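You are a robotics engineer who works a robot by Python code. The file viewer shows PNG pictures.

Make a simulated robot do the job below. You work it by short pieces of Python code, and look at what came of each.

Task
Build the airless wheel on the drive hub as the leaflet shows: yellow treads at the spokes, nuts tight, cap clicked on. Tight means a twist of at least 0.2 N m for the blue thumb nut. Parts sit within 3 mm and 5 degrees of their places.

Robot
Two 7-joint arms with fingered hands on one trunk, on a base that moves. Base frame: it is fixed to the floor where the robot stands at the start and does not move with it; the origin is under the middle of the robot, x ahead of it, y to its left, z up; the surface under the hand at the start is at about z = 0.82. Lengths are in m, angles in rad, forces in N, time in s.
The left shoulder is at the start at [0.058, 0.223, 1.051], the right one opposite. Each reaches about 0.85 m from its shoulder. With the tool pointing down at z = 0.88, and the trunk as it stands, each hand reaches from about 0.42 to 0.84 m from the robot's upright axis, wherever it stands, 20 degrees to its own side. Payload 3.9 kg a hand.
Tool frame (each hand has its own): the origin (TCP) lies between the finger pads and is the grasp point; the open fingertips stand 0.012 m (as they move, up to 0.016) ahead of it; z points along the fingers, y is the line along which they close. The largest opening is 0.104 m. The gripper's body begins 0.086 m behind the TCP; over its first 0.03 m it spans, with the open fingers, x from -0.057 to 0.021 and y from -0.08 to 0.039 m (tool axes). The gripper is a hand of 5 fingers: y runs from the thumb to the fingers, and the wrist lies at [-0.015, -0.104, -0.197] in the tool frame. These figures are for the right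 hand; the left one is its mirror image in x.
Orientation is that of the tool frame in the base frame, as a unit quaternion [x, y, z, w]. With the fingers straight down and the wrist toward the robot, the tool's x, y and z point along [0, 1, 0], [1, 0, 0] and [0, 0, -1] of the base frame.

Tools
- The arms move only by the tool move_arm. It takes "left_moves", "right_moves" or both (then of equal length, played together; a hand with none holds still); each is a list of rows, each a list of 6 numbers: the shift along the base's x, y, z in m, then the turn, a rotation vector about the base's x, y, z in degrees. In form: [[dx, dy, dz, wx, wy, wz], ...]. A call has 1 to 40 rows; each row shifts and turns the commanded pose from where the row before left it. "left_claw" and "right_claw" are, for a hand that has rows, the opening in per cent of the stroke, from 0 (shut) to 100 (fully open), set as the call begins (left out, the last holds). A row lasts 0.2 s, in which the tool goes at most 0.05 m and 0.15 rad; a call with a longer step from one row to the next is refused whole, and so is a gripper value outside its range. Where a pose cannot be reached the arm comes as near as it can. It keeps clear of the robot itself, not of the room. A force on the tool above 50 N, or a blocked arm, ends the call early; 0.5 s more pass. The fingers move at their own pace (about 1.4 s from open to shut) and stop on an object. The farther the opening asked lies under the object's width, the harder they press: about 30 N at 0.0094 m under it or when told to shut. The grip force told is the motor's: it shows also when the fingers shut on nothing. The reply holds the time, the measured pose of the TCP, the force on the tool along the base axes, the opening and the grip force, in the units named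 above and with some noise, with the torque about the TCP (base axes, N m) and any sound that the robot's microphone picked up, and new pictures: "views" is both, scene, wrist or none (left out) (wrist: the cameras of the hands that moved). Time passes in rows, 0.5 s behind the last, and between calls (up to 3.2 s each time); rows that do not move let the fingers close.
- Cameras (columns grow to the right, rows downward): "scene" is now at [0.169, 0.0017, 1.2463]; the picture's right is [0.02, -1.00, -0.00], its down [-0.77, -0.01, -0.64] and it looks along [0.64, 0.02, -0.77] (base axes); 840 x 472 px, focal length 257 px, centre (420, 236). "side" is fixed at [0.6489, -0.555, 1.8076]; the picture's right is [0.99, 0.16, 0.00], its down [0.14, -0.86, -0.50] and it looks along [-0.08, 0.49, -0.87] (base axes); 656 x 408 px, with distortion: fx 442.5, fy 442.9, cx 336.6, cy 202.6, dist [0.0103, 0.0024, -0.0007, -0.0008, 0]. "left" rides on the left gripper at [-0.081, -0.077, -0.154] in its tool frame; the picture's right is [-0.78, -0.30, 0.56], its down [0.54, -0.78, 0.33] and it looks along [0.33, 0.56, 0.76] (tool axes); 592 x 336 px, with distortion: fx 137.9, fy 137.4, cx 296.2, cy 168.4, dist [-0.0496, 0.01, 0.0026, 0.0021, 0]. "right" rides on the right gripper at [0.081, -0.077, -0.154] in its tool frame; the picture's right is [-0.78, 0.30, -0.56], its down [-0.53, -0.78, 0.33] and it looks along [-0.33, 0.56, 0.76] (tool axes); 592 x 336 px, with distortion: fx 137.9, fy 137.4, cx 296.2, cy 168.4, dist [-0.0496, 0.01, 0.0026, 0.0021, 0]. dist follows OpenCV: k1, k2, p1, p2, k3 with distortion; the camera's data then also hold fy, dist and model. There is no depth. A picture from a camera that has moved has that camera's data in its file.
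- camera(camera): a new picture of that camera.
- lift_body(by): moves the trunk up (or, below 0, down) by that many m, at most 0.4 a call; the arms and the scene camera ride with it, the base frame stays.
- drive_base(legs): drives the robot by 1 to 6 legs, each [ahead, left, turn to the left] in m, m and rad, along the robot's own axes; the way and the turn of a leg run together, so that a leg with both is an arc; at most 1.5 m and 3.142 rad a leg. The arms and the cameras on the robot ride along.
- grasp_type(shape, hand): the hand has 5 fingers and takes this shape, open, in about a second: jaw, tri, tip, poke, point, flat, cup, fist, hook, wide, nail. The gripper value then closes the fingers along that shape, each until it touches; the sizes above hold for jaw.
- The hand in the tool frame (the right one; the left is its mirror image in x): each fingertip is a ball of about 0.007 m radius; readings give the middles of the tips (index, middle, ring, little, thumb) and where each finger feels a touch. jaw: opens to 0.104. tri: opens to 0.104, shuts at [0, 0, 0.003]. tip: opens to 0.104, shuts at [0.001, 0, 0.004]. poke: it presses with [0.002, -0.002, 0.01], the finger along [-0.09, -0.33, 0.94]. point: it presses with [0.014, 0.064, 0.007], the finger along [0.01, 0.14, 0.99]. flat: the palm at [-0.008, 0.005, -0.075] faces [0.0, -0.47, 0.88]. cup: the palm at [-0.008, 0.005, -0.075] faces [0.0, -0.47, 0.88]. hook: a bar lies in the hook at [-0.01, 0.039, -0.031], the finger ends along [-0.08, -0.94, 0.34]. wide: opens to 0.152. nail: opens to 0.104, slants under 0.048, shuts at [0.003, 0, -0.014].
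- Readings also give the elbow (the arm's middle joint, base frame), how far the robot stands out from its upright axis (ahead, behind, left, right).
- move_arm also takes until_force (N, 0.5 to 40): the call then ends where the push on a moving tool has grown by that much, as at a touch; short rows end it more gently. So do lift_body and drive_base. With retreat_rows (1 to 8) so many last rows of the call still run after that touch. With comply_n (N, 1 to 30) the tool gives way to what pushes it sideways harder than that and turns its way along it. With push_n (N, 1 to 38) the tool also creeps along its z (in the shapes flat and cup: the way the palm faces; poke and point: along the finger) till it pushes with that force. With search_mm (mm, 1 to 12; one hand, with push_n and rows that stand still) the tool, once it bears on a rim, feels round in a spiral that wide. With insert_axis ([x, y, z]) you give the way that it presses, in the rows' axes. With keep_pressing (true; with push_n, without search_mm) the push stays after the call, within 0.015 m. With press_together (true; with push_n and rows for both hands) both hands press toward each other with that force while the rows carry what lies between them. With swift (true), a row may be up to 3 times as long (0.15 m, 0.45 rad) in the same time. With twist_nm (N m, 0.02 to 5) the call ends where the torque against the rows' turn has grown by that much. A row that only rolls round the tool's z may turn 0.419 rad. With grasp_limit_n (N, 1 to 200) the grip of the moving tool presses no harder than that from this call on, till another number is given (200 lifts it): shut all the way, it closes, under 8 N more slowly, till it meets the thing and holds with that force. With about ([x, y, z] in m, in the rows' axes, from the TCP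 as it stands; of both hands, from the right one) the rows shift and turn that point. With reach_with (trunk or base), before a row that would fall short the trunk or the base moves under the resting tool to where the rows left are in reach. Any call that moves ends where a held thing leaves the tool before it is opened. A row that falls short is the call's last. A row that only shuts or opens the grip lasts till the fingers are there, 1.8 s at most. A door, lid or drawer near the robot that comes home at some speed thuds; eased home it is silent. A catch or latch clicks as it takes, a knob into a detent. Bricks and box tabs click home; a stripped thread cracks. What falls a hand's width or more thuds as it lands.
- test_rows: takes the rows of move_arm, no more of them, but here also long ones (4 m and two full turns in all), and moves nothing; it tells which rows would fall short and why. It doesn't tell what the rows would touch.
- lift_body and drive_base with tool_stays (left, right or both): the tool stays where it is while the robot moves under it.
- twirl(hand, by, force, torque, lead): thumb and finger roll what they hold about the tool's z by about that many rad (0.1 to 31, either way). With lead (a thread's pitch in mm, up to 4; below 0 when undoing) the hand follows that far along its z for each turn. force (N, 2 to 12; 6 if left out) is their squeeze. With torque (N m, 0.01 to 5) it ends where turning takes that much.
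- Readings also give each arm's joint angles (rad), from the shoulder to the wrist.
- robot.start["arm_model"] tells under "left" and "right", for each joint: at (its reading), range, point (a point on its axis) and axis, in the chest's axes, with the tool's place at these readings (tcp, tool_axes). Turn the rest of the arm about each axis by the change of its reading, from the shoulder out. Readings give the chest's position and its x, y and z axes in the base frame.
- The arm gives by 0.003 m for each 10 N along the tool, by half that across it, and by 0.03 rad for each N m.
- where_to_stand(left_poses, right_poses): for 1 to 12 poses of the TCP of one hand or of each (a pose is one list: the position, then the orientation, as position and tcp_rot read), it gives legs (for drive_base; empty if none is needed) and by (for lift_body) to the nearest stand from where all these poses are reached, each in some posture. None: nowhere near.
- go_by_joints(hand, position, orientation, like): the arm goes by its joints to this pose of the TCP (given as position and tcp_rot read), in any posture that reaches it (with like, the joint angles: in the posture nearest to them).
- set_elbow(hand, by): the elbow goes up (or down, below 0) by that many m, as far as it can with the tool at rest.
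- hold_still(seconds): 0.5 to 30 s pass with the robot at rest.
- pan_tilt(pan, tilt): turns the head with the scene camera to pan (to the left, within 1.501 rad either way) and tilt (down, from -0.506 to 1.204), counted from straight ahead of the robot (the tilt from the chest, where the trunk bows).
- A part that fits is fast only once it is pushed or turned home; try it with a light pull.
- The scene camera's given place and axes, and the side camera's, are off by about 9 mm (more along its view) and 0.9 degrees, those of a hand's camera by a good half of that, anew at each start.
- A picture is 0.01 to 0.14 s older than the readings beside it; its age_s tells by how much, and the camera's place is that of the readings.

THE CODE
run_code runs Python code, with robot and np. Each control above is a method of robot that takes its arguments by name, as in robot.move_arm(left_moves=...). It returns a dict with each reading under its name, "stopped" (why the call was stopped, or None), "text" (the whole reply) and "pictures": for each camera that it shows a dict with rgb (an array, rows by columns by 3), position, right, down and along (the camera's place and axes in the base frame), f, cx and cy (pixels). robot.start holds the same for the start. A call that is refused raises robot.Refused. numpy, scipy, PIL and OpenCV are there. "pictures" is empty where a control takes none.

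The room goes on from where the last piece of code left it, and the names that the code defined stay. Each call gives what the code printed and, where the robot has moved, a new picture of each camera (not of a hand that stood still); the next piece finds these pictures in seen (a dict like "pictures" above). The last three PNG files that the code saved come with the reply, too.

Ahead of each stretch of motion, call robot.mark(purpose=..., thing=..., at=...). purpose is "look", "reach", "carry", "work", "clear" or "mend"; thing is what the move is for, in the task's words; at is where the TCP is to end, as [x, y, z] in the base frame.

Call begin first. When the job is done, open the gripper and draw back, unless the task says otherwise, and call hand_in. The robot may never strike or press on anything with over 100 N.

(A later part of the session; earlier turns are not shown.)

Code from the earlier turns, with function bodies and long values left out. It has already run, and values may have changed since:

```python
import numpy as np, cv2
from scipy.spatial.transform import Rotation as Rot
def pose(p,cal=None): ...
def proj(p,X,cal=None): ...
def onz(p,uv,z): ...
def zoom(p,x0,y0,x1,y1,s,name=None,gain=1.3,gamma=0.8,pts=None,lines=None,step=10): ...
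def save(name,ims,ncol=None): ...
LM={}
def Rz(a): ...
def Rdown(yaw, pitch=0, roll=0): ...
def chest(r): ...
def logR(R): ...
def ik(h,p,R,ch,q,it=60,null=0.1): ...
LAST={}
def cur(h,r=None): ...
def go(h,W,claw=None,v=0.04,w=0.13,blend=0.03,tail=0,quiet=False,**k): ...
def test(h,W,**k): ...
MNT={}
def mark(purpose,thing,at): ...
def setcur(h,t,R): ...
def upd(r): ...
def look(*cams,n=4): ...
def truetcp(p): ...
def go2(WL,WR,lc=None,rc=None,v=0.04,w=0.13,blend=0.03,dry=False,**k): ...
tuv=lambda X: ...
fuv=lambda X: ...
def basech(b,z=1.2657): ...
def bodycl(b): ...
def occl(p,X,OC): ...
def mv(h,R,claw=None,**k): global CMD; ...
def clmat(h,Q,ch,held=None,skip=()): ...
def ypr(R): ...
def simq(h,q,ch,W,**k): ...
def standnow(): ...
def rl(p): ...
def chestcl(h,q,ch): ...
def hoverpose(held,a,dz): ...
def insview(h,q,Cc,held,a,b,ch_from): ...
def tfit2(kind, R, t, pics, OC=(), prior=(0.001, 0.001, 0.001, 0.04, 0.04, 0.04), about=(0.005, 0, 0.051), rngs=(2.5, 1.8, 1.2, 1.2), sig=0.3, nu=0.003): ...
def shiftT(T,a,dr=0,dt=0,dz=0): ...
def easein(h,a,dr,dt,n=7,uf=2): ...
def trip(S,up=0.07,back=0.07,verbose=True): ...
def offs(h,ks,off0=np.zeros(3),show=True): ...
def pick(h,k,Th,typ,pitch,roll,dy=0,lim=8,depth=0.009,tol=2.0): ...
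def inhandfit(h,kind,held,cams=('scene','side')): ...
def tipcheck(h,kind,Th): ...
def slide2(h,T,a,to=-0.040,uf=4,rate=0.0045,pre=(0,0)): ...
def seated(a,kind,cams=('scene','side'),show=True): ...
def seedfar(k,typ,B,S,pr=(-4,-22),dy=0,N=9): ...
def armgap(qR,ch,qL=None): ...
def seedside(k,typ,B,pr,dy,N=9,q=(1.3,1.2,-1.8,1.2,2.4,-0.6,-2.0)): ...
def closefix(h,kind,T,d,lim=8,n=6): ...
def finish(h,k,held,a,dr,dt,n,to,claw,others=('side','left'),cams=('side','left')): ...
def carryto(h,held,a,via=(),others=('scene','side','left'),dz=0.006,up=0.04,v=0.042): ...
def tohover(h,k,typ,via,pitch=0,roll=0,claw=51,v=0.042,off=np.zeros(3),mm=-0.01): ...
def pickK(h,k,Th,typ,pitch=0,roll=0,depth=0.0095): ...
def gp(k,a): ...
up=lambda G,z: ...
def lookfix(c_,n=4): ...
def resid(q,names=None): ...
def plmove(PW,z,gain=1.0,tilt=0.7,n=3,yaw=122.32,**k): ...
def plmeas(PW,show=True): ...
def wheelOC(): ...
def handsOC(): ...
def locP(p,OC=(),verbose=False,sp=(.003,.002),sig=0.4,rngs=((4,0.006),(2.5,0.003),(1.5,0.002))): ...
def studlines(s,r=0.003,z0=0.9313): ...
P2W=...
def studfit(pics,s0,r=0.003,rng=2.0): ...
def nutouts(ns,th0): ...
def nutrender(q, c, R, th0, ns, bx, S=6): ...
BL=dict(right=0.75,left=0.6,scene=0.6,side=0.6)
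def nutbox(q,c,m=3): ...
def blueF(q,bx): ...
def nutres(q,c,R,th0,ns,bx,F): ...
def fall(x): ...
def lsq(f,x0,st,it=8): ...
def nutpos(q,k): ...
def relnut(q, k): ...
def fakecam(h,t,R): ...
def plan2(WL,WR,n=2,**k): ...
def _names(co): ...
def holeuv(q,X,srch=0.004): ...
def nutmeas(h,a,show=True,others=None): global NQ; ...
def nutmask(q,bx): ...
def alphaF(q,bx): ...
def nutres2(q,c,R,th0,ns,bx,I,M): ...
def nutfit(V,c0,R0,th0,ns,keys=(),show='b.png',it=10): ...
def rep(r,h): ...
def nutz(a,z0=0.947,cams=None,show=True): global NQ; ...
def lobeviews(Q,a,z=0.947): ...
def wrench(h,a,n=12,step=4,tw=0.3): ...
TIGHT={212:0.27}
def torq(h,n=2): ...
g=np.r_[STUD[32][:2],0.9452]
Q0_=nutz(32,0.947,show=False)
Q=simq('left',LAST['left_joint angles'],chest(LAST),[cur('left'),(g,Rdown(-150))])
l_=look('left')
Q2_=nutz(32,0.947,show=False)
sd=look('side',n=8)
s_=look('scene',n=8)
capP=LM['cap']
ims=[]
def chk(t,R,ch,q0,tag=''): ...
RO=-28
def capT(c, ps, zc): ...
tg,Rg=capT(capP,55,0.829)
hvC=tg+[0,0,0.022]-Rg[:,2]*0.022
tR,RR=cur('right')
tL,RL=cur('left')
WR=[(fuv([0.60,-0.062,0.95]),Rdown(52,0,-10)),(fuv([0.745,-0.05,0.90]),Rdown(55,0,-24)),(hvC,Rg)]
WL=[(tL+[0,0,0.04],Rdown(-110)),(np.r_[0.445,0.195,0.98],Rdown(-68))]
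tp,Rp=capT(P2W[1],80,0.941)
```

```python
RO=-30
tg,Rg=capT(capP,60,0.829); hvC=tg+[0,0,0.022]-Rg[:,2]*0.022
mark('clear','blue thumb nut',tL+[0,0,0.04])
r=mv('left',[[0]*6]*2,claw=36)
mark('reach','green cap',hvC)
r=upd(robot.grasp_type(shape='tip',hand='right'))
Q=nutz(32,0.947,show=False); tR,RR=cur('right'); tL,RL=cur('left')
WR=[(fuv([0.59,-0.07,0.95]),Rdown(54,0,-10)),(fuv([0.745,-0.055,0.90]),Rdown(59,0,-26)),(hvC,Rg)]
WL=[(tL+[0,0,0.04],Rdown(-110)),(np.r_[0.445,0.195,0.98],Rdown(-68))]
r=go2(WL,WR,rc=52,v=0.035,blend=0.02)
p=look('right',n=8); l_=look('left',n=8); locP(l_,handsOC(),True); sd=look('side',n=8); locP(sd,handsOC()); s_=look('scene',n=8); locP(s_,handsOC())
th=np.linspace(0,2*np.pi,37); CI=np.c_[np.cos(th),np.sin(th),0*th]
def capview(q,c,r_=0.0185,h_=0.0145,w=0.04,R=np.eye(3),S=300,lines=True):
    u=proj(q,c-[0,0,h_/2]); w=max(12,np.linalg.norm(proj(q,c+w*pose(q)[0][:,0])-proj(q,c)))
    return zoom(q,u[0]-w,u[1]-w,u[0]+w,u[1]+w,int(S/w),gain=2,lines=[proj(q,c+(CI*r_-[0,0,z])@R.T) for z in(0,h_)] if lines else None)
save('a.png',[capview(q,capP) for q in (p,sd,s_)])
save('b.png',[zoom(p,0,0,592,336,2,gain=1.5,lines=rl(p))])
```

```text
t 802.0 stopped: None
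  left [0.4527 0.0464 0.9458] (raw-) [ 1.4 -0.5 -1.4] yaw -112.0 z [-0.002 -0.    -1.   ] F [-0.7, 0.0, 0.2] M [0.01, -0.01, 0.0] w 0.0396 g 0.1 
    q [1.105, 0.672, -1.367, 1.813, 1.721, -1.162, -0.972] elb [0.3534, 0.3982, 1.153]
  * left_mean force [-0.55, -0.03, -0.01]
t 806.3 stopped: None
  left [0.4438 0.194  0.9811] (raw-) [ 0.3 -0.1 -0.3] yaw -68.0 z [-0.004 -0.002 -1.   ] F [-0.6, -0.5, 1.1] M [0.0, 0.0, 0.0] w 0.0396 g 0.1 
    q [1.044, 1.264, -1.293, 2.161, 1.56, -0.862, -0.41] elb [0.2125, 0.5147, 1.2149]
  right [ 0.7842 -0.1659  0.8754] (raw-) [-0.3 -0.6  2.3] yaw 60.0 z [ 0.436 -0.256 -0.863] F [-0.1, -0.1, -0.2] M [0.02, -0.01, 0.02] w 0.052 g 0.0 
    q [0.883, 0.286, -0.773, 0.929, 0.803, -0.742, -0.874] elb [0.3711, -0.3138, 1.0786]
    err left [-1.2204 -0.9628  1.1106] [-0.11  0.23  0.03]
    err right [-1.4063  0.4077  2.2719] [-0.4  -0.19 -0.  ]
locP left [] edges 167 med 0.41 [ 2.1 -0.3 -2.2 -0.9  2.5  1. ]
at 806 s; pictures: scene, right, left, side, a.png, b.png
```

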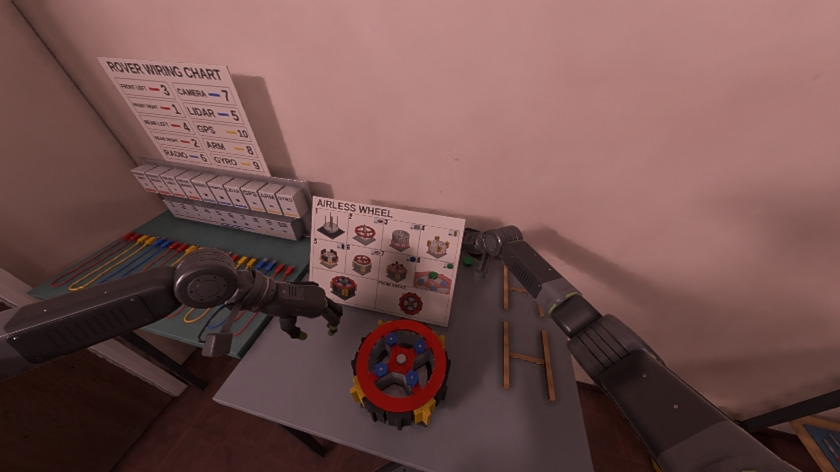

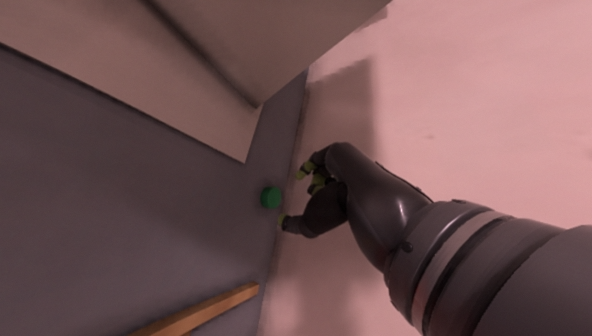

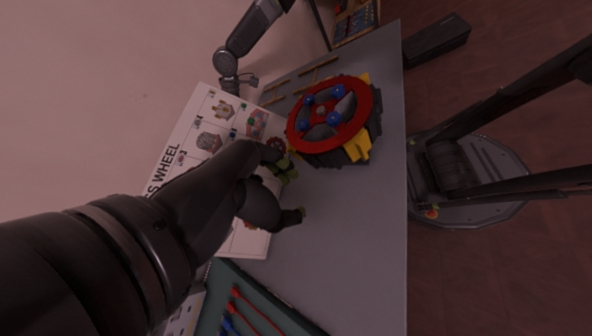

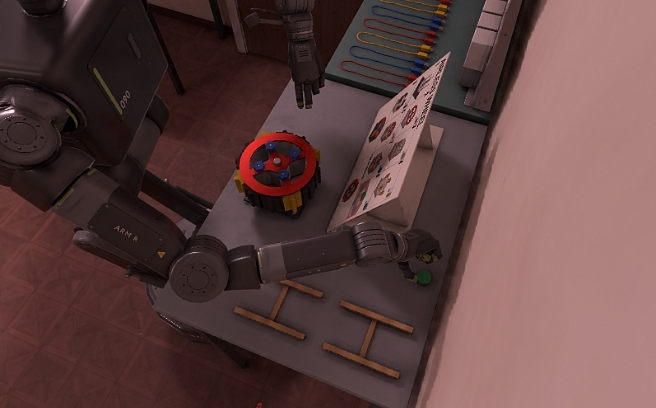

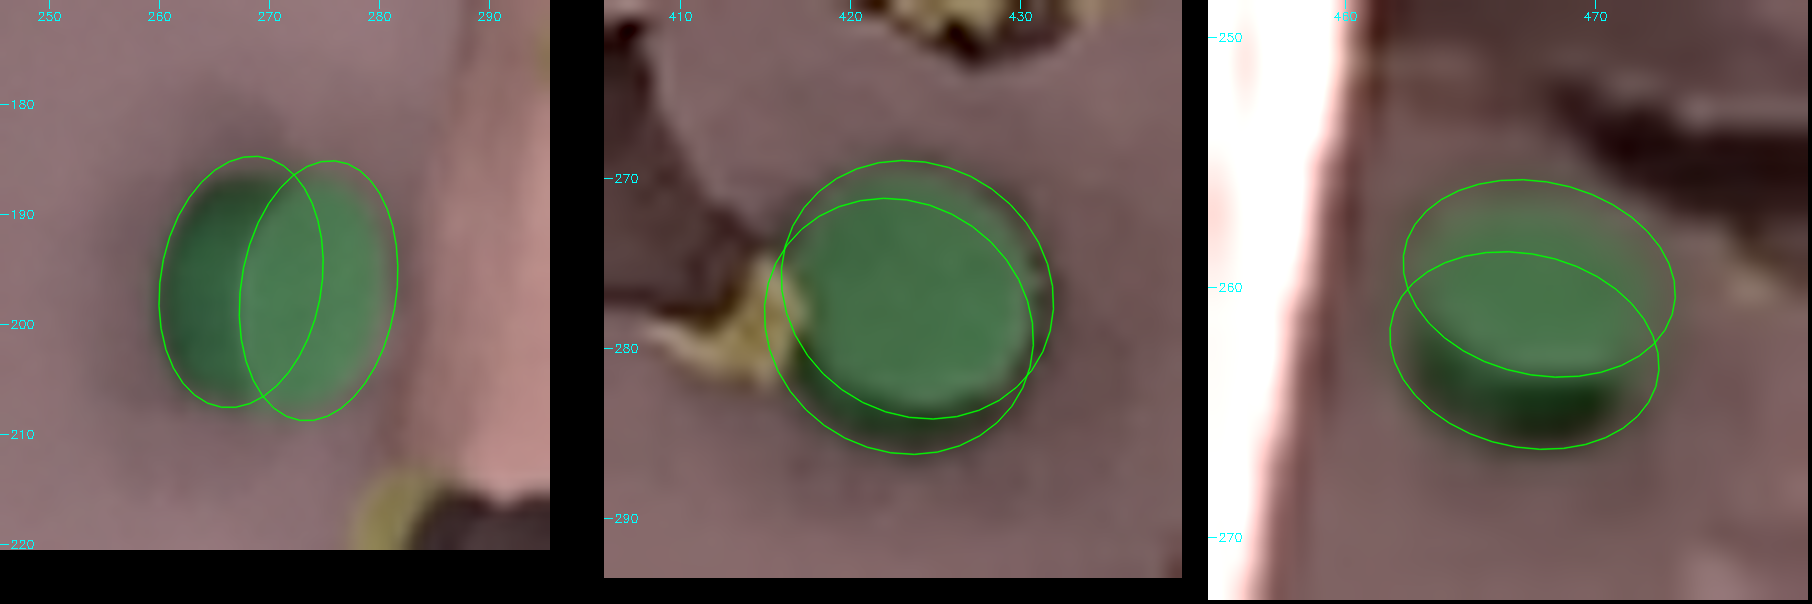

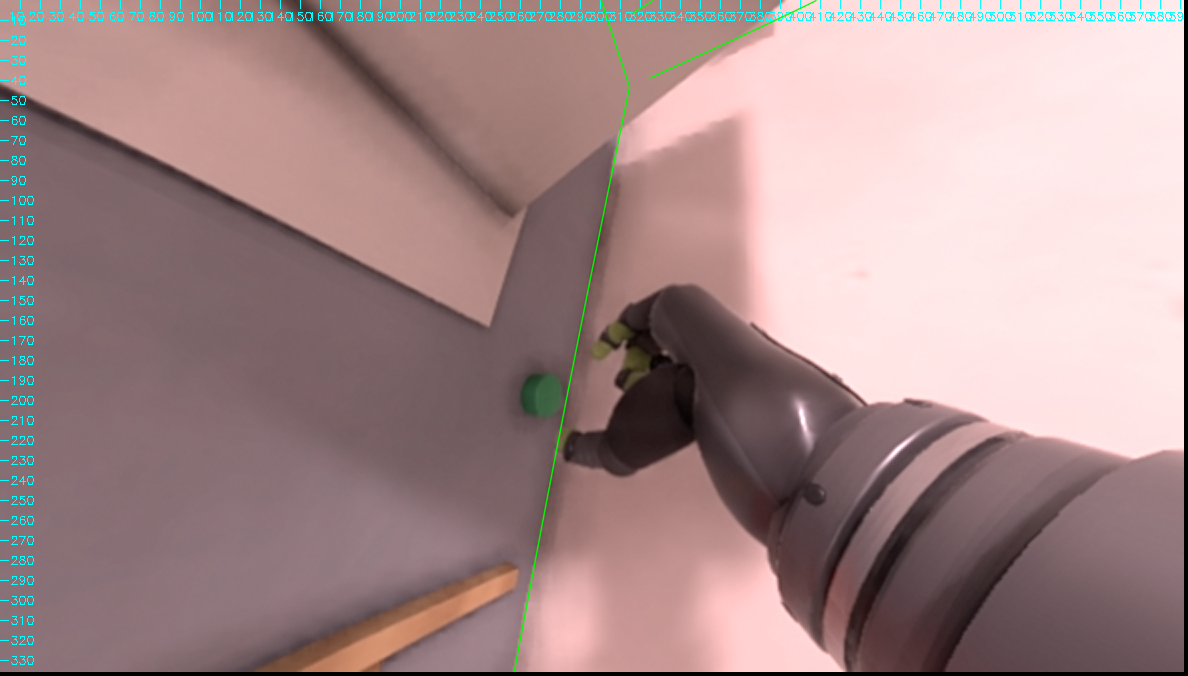

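```python
CAPS=dict(r=0.016,h=0.014)
def caprender(q,c,R,cs,bx,S=8):
    x0,y0,x1,y1=bx; sh=((y1-y0)*S,(x1-x0)*S)
    P_=lambda z:np.round(((proj(q,c+(CI[:-1]*cs['r']-[0,0,z])@R.T)-[x0,y0]+.5)*S-.5)*256).astype(np.int32)
    side=np.zeros(sh,np.uint8); top=side.copy(); A,B=P_(0),P_(cs['h'])
    cv2.fillConvexPoly(side,cv2.convexHull(np.r_[A,B]),255,cv2.LINE_8,8); cv2.fillPoly(top,[A],255,cv2.LINE_8,8)
    L=np.stack([top/255.,np.maximum(side/255.-top/255.,0)],-1).astype(np.float32)
    return cv2.resize(cv2.GaussianBlur(L,(0,0),S*BL[q['cam']]),(x1-x0,y1-y0),interpolation=cv2.INTER_AREA)
def capfit(V,c0,R0=np.eye(3),dof=(0,1),keys=(),OC=(),verbose=True,pr=0.01,prot=0.1):
    D=[]
    for q in V:
        u=proj(q,np.r_[c0+CI*0.02,c0+CI*0.02-[0,0,0.016]]); H_,W_=q['rgb'].shape[:2]; b=[max(0,int(u[:,0].min()-1)),max(0,int(u[:,1].min()-1)),min(W_,int(u[:,0].max()+3)),min(H_,int(u[:,1].max()+3))]
        I=q['rgb'][b[1]:b[3],b[0]:b[2]].astype(float); m=I.mean(2)+8
        fing=((I[...,0]+I[...,1])/2-I[...,2])/m>0.22; fing&=(I[...,0]>0.8*I[...,1])&(I[...,1]>0.75*I[...,0])
        bad=cv2.dilate(fing.astype(np.uint8),np.ones((3,3),np.uint8))>0
        if len(OC):
            jj,ii=np.meshgrid(np.arange(b[0],b[2]),np.arange(b[1],b[3])); X=onz(q,np.c_[jj.ravel(),ii.ravel()].astype(float),c0[2]); bad|=occl(q,X,OC).reshape(bad.shape)
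        red=(I[...,0]-0.62*(I[...,1]+I[...,2]))
        F=I[...,1]-0.88*I[...,2]; F2=I[...,1]-0.72*I[...,0]
        D.append((q,b,np.c_[F.ravel(),0.5*F2.ravel()],~bad.ravel()))
    dof=list(dof)
    def un(x):
        d=np.zeros(5); d[dof]=x[:len(dof)]; R=Rot.from_rotvec([d[3]*100,d[4]*100,0]).as_matrix()@R0; cs=dict(CAPS); cs.update({k:CAPS[k]+v for k,v in zip(keys,x[len(dof):])}); return c0+d[:3]+(R-R0)@[0,0,0.007],R,cs
    def f(x):
        c,R,cs=un(x); r=[x[:len(dof)]/np.array([pr]*3+[prot/100]*2)[dof]*0.3]
        for q,b,F,M in D:
            L=caprender(q,c,R,cs,b).reshape(-1,2); A=np.c_[L,1-L.sum(1)][M]; k=np.linalg.lstsq(A,F[M],rcond=None)[0]; e=(A@k-F[M])/max(k[0,0]-k[2,0],8); r.append((e/np.sqrt(1+(e/0.25)**2)).ravel())
        return np.concatenate(r)
    x,r=lsq(f,np.zeros(len(dof)+len(keys)),3e-4,it=12); c,R,cs=un(x)
    if verbose: print([q['cam'] for q in V],c,'tilt',np.degrees(R[:2,2]).round(1),{k:round(cs[k]*1000,2) for k in keys},'rms %.3f'%r.std())
    return c,R,cs
c0=np.r_[capP[:2],0.834]
for q in (p,sd,s_): capfit((q,),c0,keys=('r','h'))
c,R_,cs=capfit((p,sd,s_),c0,dof=(0,1,2),keys=('r','h'))
save('a.png',[capview(q,c,cs['r'],cs['h']) for q in (p,sd,s_)])
# fingertips as seen by the side camera, to check the hand's height and place
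t,R=cur('right'); T_=t+np.array(LAST['right_fingertips'])[[0,4]]@R.T
u=proj(sd,t); save('b.png',[zoom(sd,u[0]-28,u[1]-28,u[0]+28,u[1]+28,11,gain=2,pts=proj(sd,T_)),zoom(p,260,160,330,240,8,gain=2,pts=proj(p,T_))])
```

```text
['right'] [ 0.7962 -0.1737  0.834 ] tilt [0. 0.] {'r': np.float64(16.69), 'h': np.float64(14.01)} rms 0.048
['side'] [ 0.7963 -0.1725  0.834 ] tilt [0. 0.] {'r': np.float64(16.43), 'h': np.float64(13.69)} rms 0.036
['scene'] [ 0.7953 -0.1723  0.834 ] tilt [0. 0.] {'r': np.float64(16.73), 'h': np.float64(13.57)} rms 0.059
['right', 'side', 'scene'] [ 0.7958 -0.1734  0.8342] tilt [0. 0.] {'r': np.float64(16.77), 'h': np.float64(13.77)} rms 0.050
at 806 s; pictures: a.png, b.png
```

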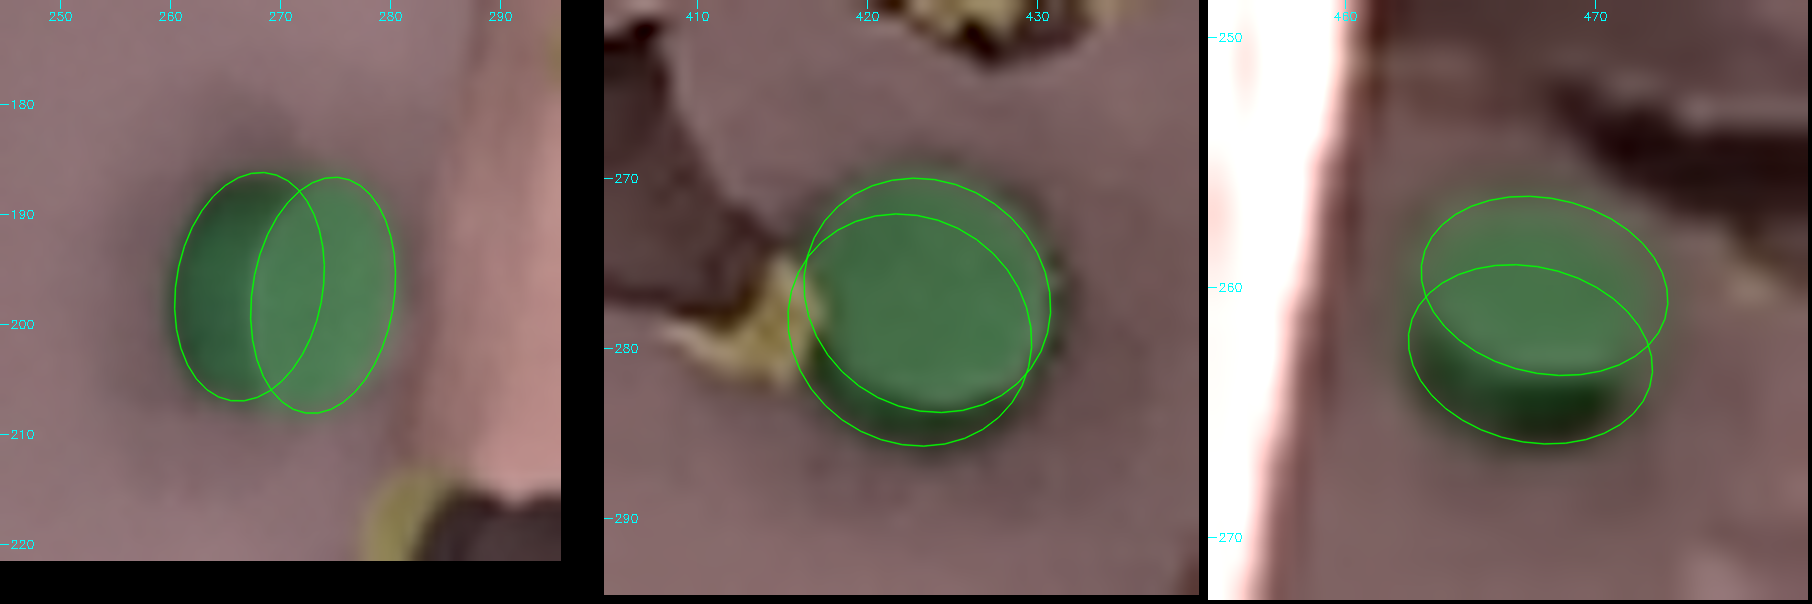

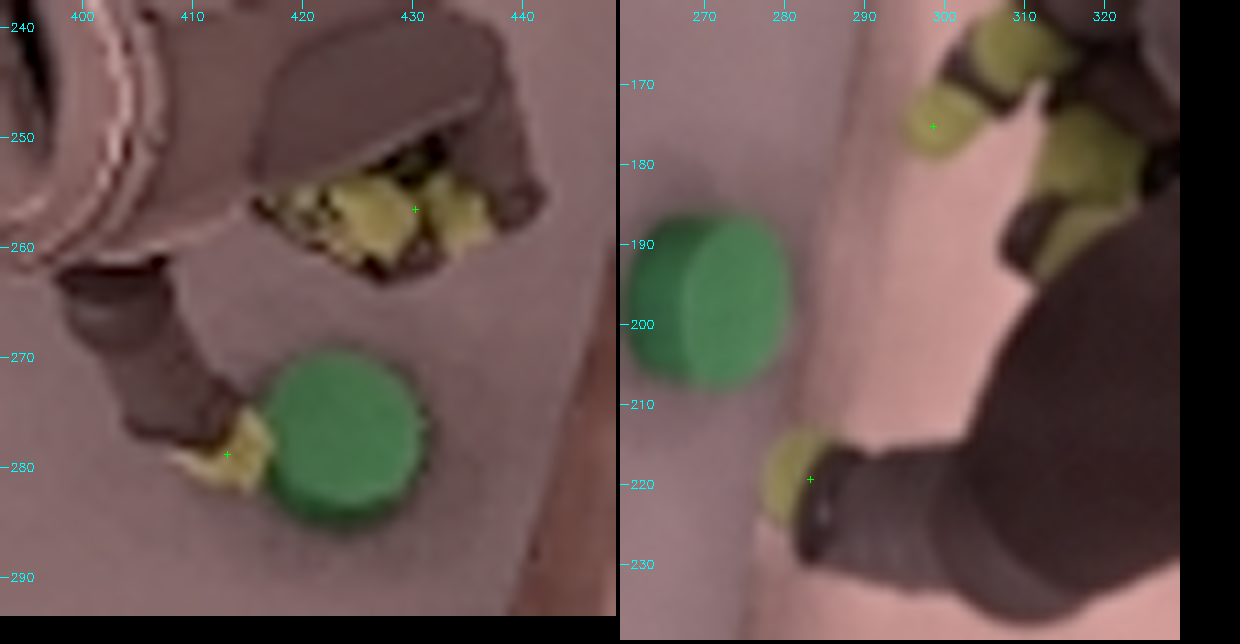

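```python
CAPS=dict(r=0.0167,h=0.014)
setcur('right',*p['tcp']); cC=capfit((p,),c0)[0]; tg,Rg=capT(cC,60,0.8292)
mark('reach','green cap',tg)
r=go('right',[(tg+[0,0,0.015]-Rg[:,2]*0.004,Rg),(tg,Rg)],v=0.007,blend=0.006,until_force=3)
def caprel(p):
    c=capfit((p,),cC,verbose=False)[0]; t,R=p['tcp']; T_=t+np.array(LAST['right_fingertips'])[[0,4]]@R.T; m=T_.mean(0); d=c-m; Rh=Rz(ypr(R)[0])
    print('cap - tips mid: along pinch %.1f  sideways %.1f  top above tips %.1f'%tuple(1000*(Rh.T@d)),'tips z',T_[:,2].round(4)); return c,d
p=look('right',n=6); c,d=caprel(p); save('a.png',[capview(p,c,0.0167,0.014,w=0.05,S=400)])
```

```text
['right'] [ 0.7962 -0.1737  0.834 ] tilt [0. 0.] {} rms 0.048
t 808.7 stopped: None
  right [ 0.7949 -0.1721  0.8332] (raw-) [ 1.1 -0.9  1.9] yaw 60.0 z [ 0.434 -0.25  -0.866] F [0.0, 0.2, -0.4] M [-0.03, 0.0, 0.03] w 0.052 g 0.1 
    q [0.904, 0.206, -0.757, 0.674, 0.929, -0.611, -1.084] elb [0.3785, -0.2873, 1.0823]
    err mm [0.2302 0.7129 0.9705] deg [ 0.   -0.07  0.02] rows 9
cap - tips mid: along pinch 0.1  sideways -0.6  top above tips 4.0 tips z [0.8298 0.8302]
at 809 s; pictures: scene, right, side, a.png
```

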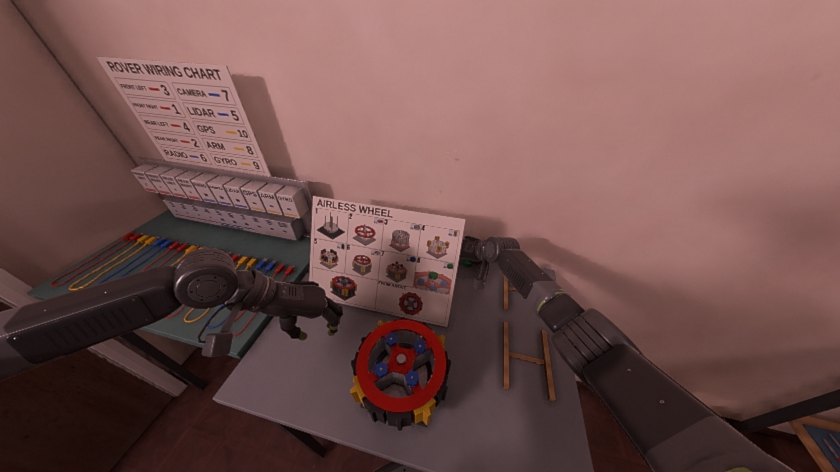

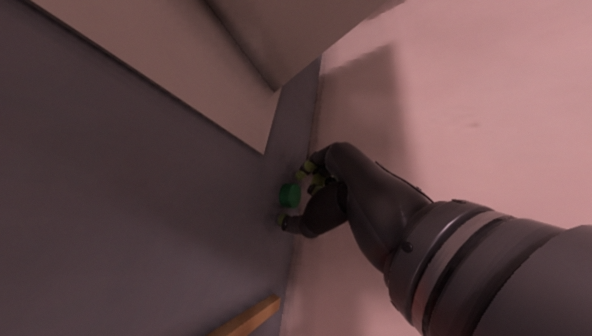

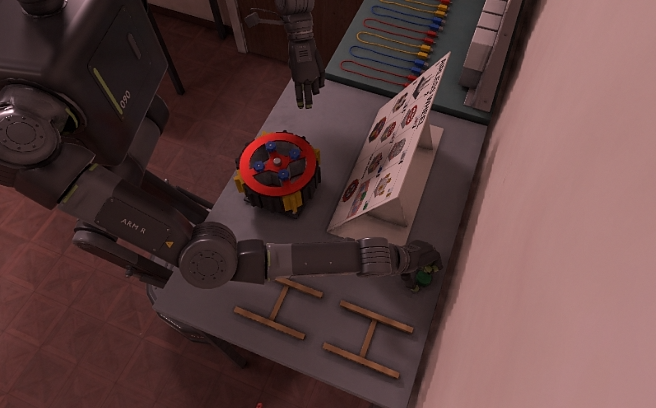

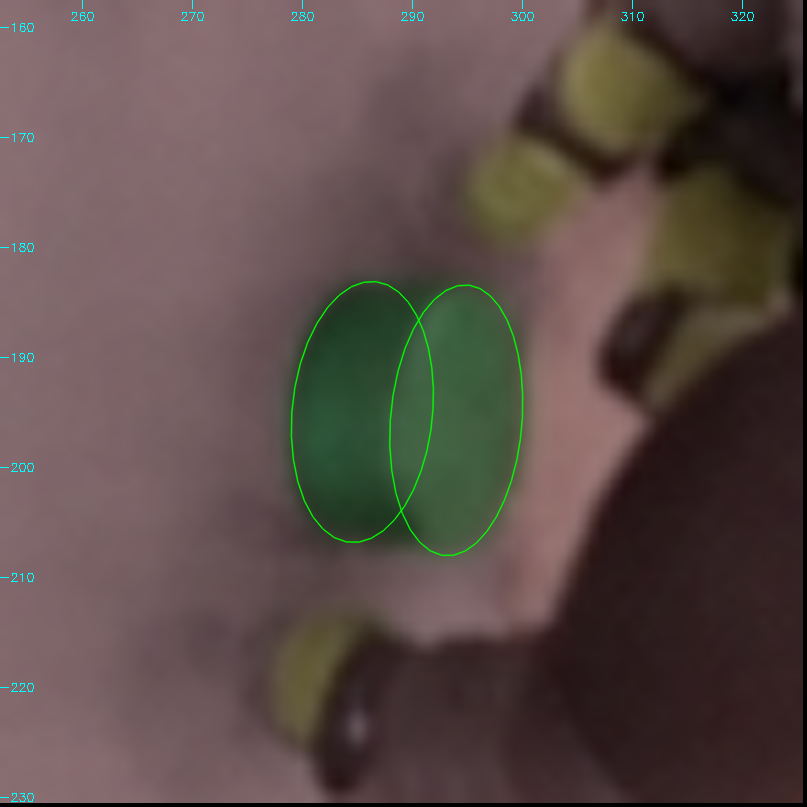

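```python
r=mv('right',[[0,0,-0.001,0,0,0]]*4,until_force=2)
p=look('right',n=6); c,d=caprel(p); sd=look('side',n=8); locP(sd,handsOC())
t,R=cur('right'); T_=t+np.array(LAST['right_fingertips'])[[0,4]]@R.T; u=proj(sd,t)
save('a.png',[capview(p,c,0.0167,0.014,w=0.05,S=300),zoom(sd,u[0]-22,u[1]-22,u[0]+22,u[1]+22,14,gain=2,pts=proj(sd,np.r_[T_,c[None]]))])
```

```text
t 810.0 stopped: stopped in row 4 (right hand): the force on the tool changed by as much as was asked; the commanded pose now lies on the row's line, as far along as the tool got
  right [ 0.7941 -0.1734  0.8301] (raw-) [-0.2 -0.1  0.7] yaw 59.9 z [ 0.434 -0.253 -0.865] F [-0.3, 0.0, 0.3] M [0.0, -0.02, -0.05] w 0.0521 g 0.1 
    q [0.906, 0.201, -0.756, 0.66, 0.934, -0.606, -1.094] elb [0.3784, -0.2896, 1.0794]
  * right_touch [None, None, None, None, [0.0035, -0.0385, 0.0122]]
cap - tips mid: along pinch 0.1  sideways 0.6  top above tips 7.0 tips z [0.8267 0.8273]
at 810 s; pictures: scene, side, a.png
```

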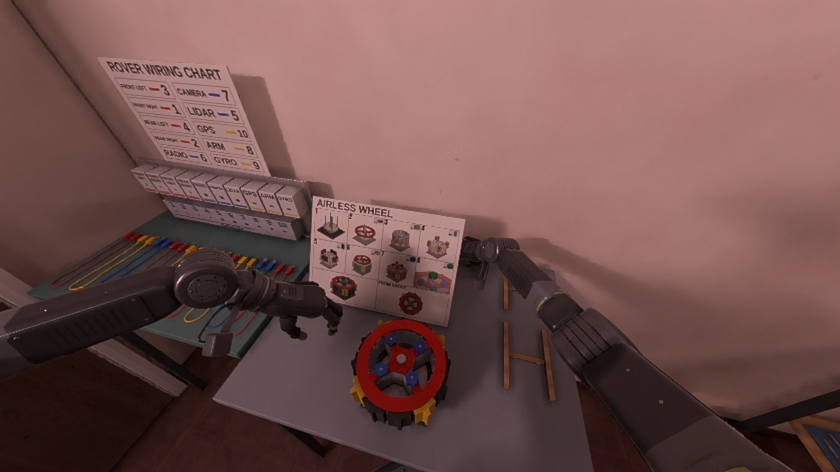

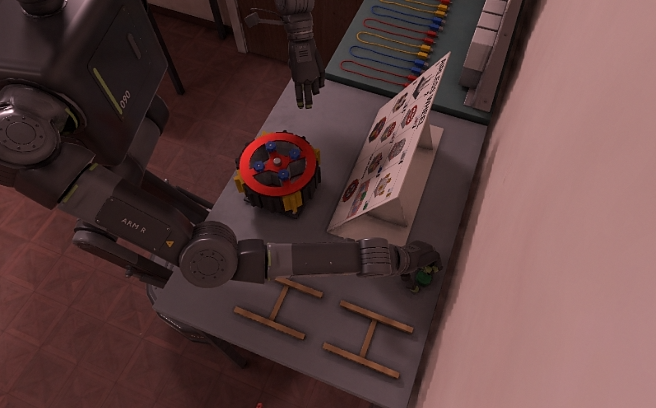

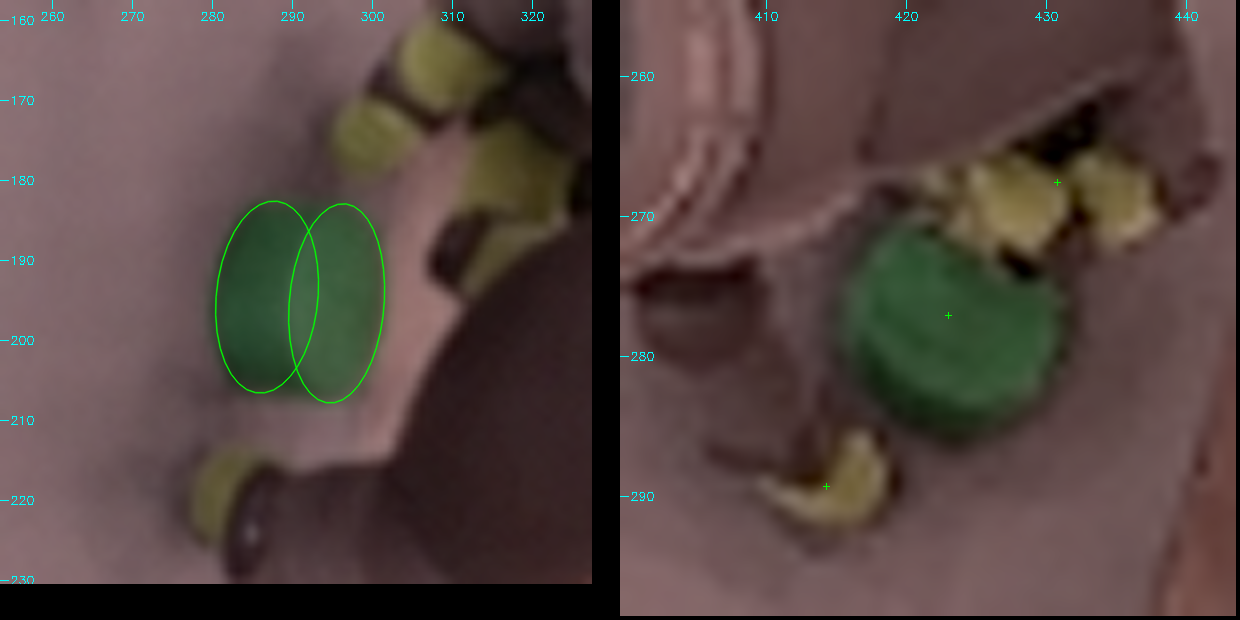

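```python
r=mv('right',[[0,0,0.001,0,0,0]]+[[0]*6]*4,claw=0,grasp_limit_n=8); print(r['right_fingertips'])
p=look('right',n=6); c,d=caprel(p); c2,R2,_=capfit((p,),c,dof=(0,1,3,4))
t,R=p['tcp']; setcur('right',t,R); HC=(R.T@np.eye(3),R.T@(c-t)); print(HC[1])
save('a.png',[capview(p,c,0.0167,0.014,w=0.05,S=300)])
AX=np.r_[0.4151,0.0237,0.9404]
Rp=Rdown(80,0,RO); hv=AX+[0,0,0.014+0.012]-Rp@HC[1]
WR=[(t+[0,0,0.022]-R[:,2]*0.02,R),(fuv([0.745,-0.06,0.90]),Rdown(60,0,RO)),(fuv([0.56,-0.065,0.985]),Rdown(68,0,RO)),(hv+[0.008,-0.014,0.024],Rp),(hv,Rp)]
plan2(None,WR,v=0.035); test('right',WR+[(hv-[0,0,0.022],Rp)],v=0.035)
```

```text
t 811.4 stopped: None
  right [ 0.794  -0.1733  0.8316] (raw-) [ 0.5 -0.2  0.8] yaw 59.9 z [ 0.434 -0.252 -0.865] F [0.7, -1.5, -0.4] M [-0.03, 0.03, -0.02] w 0.0296 g 8.0 
    q [0.904, 0.204, -0.756, 0.668, 0.932, -0.609, -1.091] elb [0.3788, -0.2893, 1.0815]
  * right_mean force [0.0, 0.03, 0.05]
  * right_touch [[0.0013, 0.0172, 0.0029], None, None, None, [-0.0004, -0.0164, 0.0034]]
[[0.0001, 0.0227, 0.0035], [-0.0092, -0.0035, -0.047], [-0.0254, -0.0065, -0.0548], [-0.0364, -0.0083, -0.0618], [-0.0003, -0.0228, 0.0024]]
cap - tips mid: along pinch 0.3  sideways 0.1  top above tips 4.9 tips z [0.8285 0.8297]
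['right'] [ 0.7955 -0.1734  0.834 ] tilt [-5.8  2.4] {} rms 0.073
[-0.0024  0.0002 -0.0013]
[0.813 0.004 0.832] ypr [ 60.  -0. -30.] [ 0.91  0.2  -0.75  0.65  0.94 -0.6  -1.1 ] [(4, 'table', 'thumb2'), (5, 'table', 'index2')]
[0.809 0.005 0.845] ypr [ 60.  -0. -30.] [ 0.9   0.23 -0.76  0.74  0.89 -0.64 -1.02] [(17, 'table', 'thumb2'), (18, 'table', 'index2')]
[ 0.799 -0.     0.868] ypr [ 60.  -0. -30.] [ 0.87  0.3  -0.77  0.92  0.83 -0.72 -0.9 ] [(36, 'wall', 'curl'), (41, 'table', 'thumb2')]
[ 0.778 -0.021  0.883] ypr [ 60.  -0. -30.] [ 0.8   0.4  -0.76  1.13  0.8  -0.79 -0.81] [(56, 'table', 'thumb2'), (56, 'table', 'index2')]
[ 0.757 -0.045  0.894] ypr [ 60.  -0. -30.] [ 0.74  0.5  -0.74  1.3   0.8  -0.84 -0.75] [(66, 'table', 'thumb2'), (67, 'table', 'index2')]
[ 0.73  -0.059  0.907] ypr [ 61.   0. -30.] [ 0.68  0.58 -0.72  1.47  0.79 -0.89 -0.69] [(60, 'leaf', 'palm1'), (61, 'leaf', 'index')]
[ 0.7   -0.061  0.921] ypr [ 62.   0. -30.] [ 0.63  0.65 -0.71  1.63  0.77 -0.94 -0.63] [(48, 'leaf', 'index'), (49, 'leaf', 'palm1')]
[ 0.669 -0.062  0.935] ypr [ 63.   0. -30.] [ 0.59  0.7  -0.69  1.77  0.76 -0.98 -0.58] [(34, 'leaf', 'index'), (36, 'leaf', 'index2')]
[ 0.639 -0.063  0.949] ypr [ 65.   0. -30.] [ 0.55  0.75 -0.68  1.9   0.76 -1.03 -0.52] [(33, 'leaf', 'index'), (35, 'leaf', 'index2')]
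[ 0.608 -0.064  0.963] ypr [ 66.   0. -30.] [ 0.51  0.79 -0.66  2.03  0.75 -1.07 -0.47] [(51, 'leaf', 'index'), (53, 'leaf', 'index2')]
[ 0.578 -0.064  0.977] ypr [ 67.   0. -30.] [ 0.48  0.84 -0.65  2.15  0.75 -1.11 -0.42] [(72, 'leaf', 'index2'), (79, 'leaf', 'index')]
[ 0.548 -0.051  0.985] ypr [ 69.   0. -30.] [ 0.47  0.83 -0.66  2.24  0.71 -1.16 -0.37] [(85, 'leaf', 'index2'), (96, 'wheel', 'index')]
[ 0.525 -0.027  0.986] ypr [ 71.   0. -30.] [ 0.48  0.77 -0.71  2.29  0.65 -1.22 -0.34] [(72, 'wheel', 'index2'), (79, 'wheel', 'index')]
[ 0.503 -0.002  0.986] ypr [ 73.   0. -30.] [ 0.49  0.69 -0.77  2.33  0.59 -1.29 -0.31] [(51, 'wheel', 'index2'), (73, 'wheel', 'index')]
[0.48  0.023 0.987] ypr [ 74.   0. -30.] [ 0.5   0.62 -0.83  2.35  0.52 -1.35 -0.29] [(45, 'wheel', 'index2'), (57, 'wheel', 'thumb2')]
[0.458 0.048 0.987] ypr [ 76.   0. -30.] [ 0.51  0.53 -0.89  2.37  0.46 -1.4  -0.26] [(29, 'wheel', 'index2'), (45, 'wheel', 'thumb2')]
[0.435 0.073 0.988] ypr [ 78.   0. -30.] [ 0.52  0.45 -0.96  2.37  0.4  -1.46 -0.25] [(25, 'wheel', 'index2'), (38, 'wheel', 'thumb2')]
[0.415 0.096 0.984] ypr [ 79.   0. -30.] [ 0.52  0.37 -1.03  2.36  0.33 -1.49 -0.23] [(21, 'wheel', 'thumb2'), (22, 'wheel', 'index2')]
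[0.403 0.108 0.972] ypr [ 80.   0. -30.] [ 0.49  0.34 -1.07  2.33  0.27 -1.47 -0.23] [(10, 'wheel', 'thumb2'), (10, 'wheel', 'index2')]
[0.398 0.113 0.964] ypr [ 80.   0. -30.] [ 0.48  0.33 -1.1   2.32  0.24 -1.46 -0.22] [(1, 'wheel', 'thumb2'), (2, 'wheel', 'index2')]
chest 0.016
hand gap [0.328 0.323 0.321 0.331 0.334 0.326 0.309 0.274 0.248 0.216 0.154 0.125 0.099 0.073 0.072]
every row is in reach
right fingertips at the last pose, as now bent (base frame): [[0.42, 0.046, 0.94], [0.398, 0.023, 0.989], [0.407, 0.018, 1.004], [0.413, 0.016, 1.015], [0.411, 0.001, 0.941]]
at 811 s; pictures: scene, right, side, a.png
```

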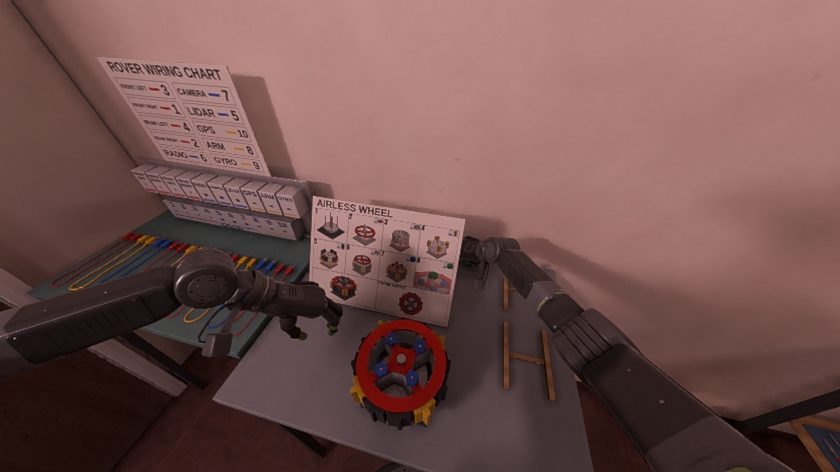

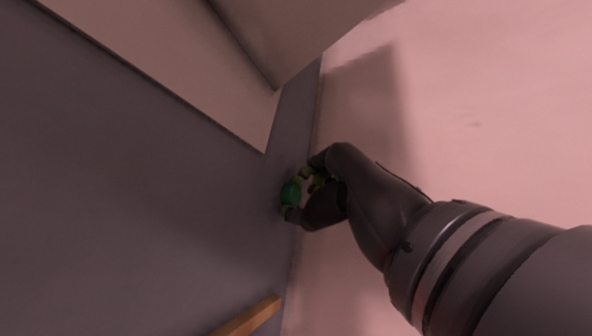

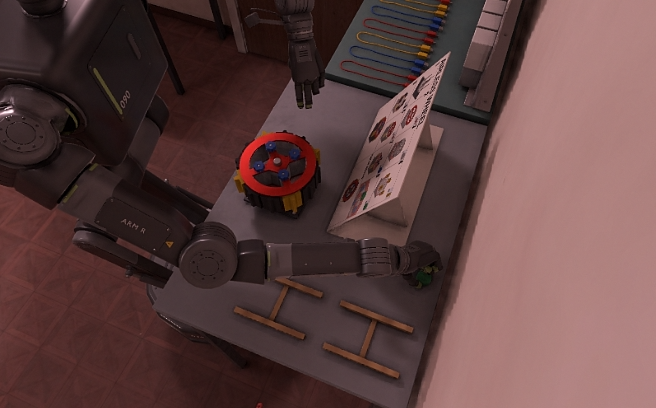

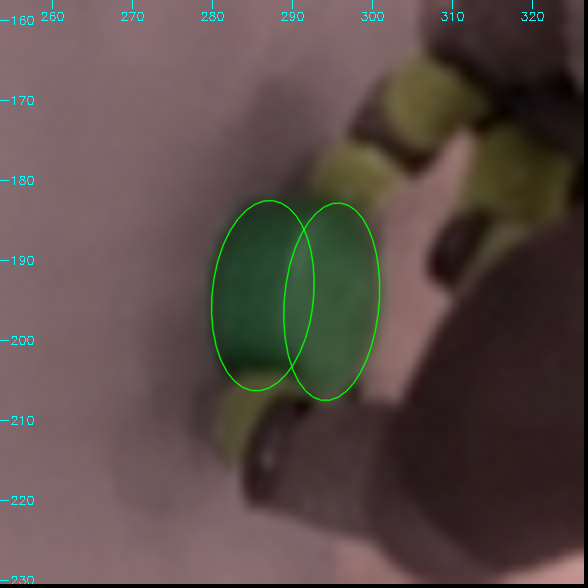

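```python
import inspect
print(hv, AX, RO, HC)
for w in WR: print(w[0] if isinstance(w,(tuple,list)) else w, ypr(w[1]) if isinstance(w,(tuple,list)) and len(w)>1 and w[1] is not None else None)
print(cur('right'))
```

```text
[0.4136 0.0237 0.964 ] [0.4151 0.0237 0.9404] -30 (array([[-0.7486,  0.4336, -0.5016],
       [ 0.5015,  0.8652, -0.0005],
       [ 0.4338, -0.2519, -0.8651]]), array([-0.0024,  0.0002, -0.0013]))
[ 0.7853 -0.1683  0.8709] [ 59.9019  -0.0263 -30.1067]
[ 0.714  -0.2211  0.9   ] [ 60.   0. -30.]
[ 0.5323 -0.1856  0.985 ] [ 68.   0. -30.]
[0.4216 0.0097 0.988 ] [ 80.   0. -30.]
[0.4136 0.0237 0.964 ] [ 80.   0. -30.]
(array([ 0.794 , -0.1733,  0.8316]), array([[-0.7486,  0.5015,  0.4338],
       [ 0.4336,  0.8652, -0.2519],
       [-0.5016, -0.0005, -0.8651]]))
at 811 s; pictures: none, as the robot has not moved
```

```python
mark('carry','green cap',hv)
r=go('right',WR,v=0.035)
rep(r,'right')
Q=look('right','left','scene','side',n=6); OC=handsOC()
for q in Q:
    locP(q,OC,verbose=True)
    if q['cam'] in MNT: setcur(q['cam'],*truetcp(q))
t,R=cur('right'); cE=t+R@HC[1]; print(t,ypr(R),cE)
save('a.png',[capview(q,cE,0.0164,0.014,0.045,lines=l) for l in (True,False) for q in Q],4)
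```

```text
t 816.4 stopped: None
  right [0.4146 0.0251 0.9649] (raw-) [0.2 0.1 1.3] yaw 79.9 z [ 0.488 -0.085 -0.869] F [0.4, -0.2, 0.2] M [-0.03, 0.04, 0.0] w 0.0294 g 7.5 
    q [0.489, 0.325, -1.091, 2.314, 0.253, -1.463, -0.218] elb [0.2722, -0.3237, 0.9943]
  * right_touch [[0.0001, 0.0172, 0.0025], None, None, None, [-0.0008, -0.0166, 0.0032]]
    err mm [0.9224 1.3478 0.9074] deg [ 0.18  0.29 -0.08] rows 19
stopped None
t: 816.4
right_position: [0.4148, 0.0252, 0.9662]
right_tcp_rot: [0.086, 0.963, -0.021, 0.255]
right_contact_force: [0.4, -0.2, 0.2]
right_moment: [-0.03, 0.04, 0.0]
right_gripper_width: 0.0294
right_grip_force: 7.5
right_shape: tip
right_fingertips: [[0.0005, 0.0216, 0.0033], [-0.009, -0.0015, -0.0579], [-0.0253, -0.0049, -0.0655], [-0.0371, -0.0048, -0.0698], [0.0, -0.0215, 0.0028]]
right_touch: [[0.0001, 0.0172, 0.0025], -, -, -, [-0.0008, -0.0166, 0.0032]]
right_joint angles: [0.489, 0.325, -1.091, 2.314, 0.253, -1.463, -0.218]
right_elbow: [0.2722, -0.3237, 0.9943]
right joints allow a turn about the tool's z of: [1.047, -3.665]
locP right [] edges 128 med 0.54 [-0.9  7.6 -1.2  0.3 -0.6  1.6]
locP left [] edges 135 med 0.45 [ 2.1  0.9 -3.4 -0.4  2.2  0.6]
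locP scene [] edges 82 med 0.39 [-2.   0.3 -0.5 -0.3  1.8  4.2]
locP side [] edges 139 med 0.50 [-0.2 -0.4 -0.  -0.2  0.1  0. ]
[0.4163 0.0265 0.9657] [ 79.8934   0.3313 -30.078 ] [0.4178 0.0265 0.9681]
at 816 s; pictures: scene, right, side
```

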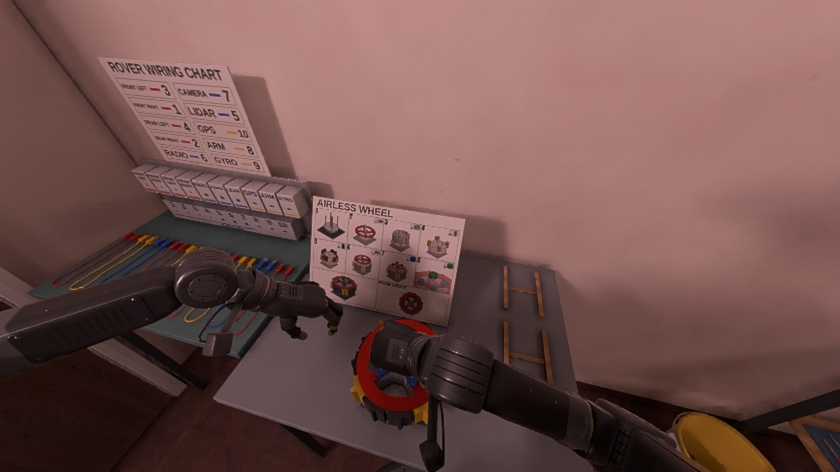

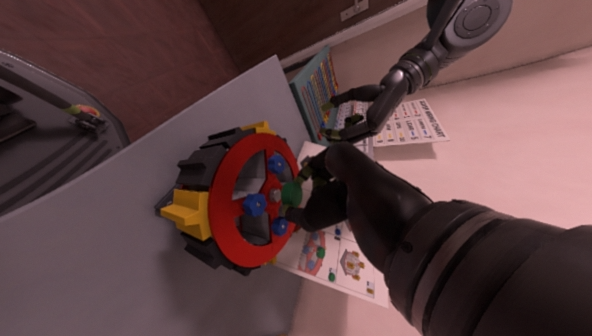

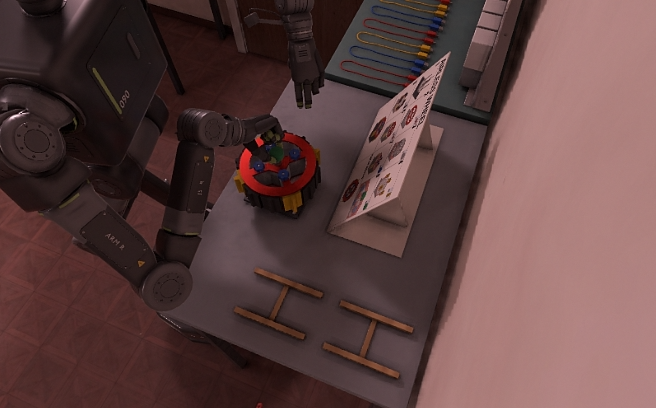

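```python
save('b.png',[capview(q,cE,0.0164,0.014,0.04,lines=l) for l in (True,False) for q in Q],4)
qr,ql,qs,qd=Q
print(CAPS)
for V in [(qr,),(ql,),(qd,),(qr,ql),(qr,ql,qd)]:
    c,Rc,_=capfit(V,cE,dof=(0,1) if len(V)==1 else (0,1,2,3,4))
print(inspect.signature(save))
```

```text
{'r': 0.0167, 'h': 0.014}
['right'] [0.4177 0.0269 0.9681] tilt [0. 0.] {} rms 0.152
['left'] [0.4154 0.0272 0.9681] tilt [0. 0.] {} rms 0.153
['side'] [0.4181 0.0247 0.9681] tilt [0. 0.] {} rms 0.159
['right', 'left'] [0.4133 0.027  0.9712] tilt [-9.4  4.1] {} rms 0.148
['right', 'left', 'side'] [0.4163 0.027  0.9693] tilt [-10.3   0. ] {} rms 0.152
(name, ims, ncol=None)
at 816 s; pictures: none, as the robot has not moved
```

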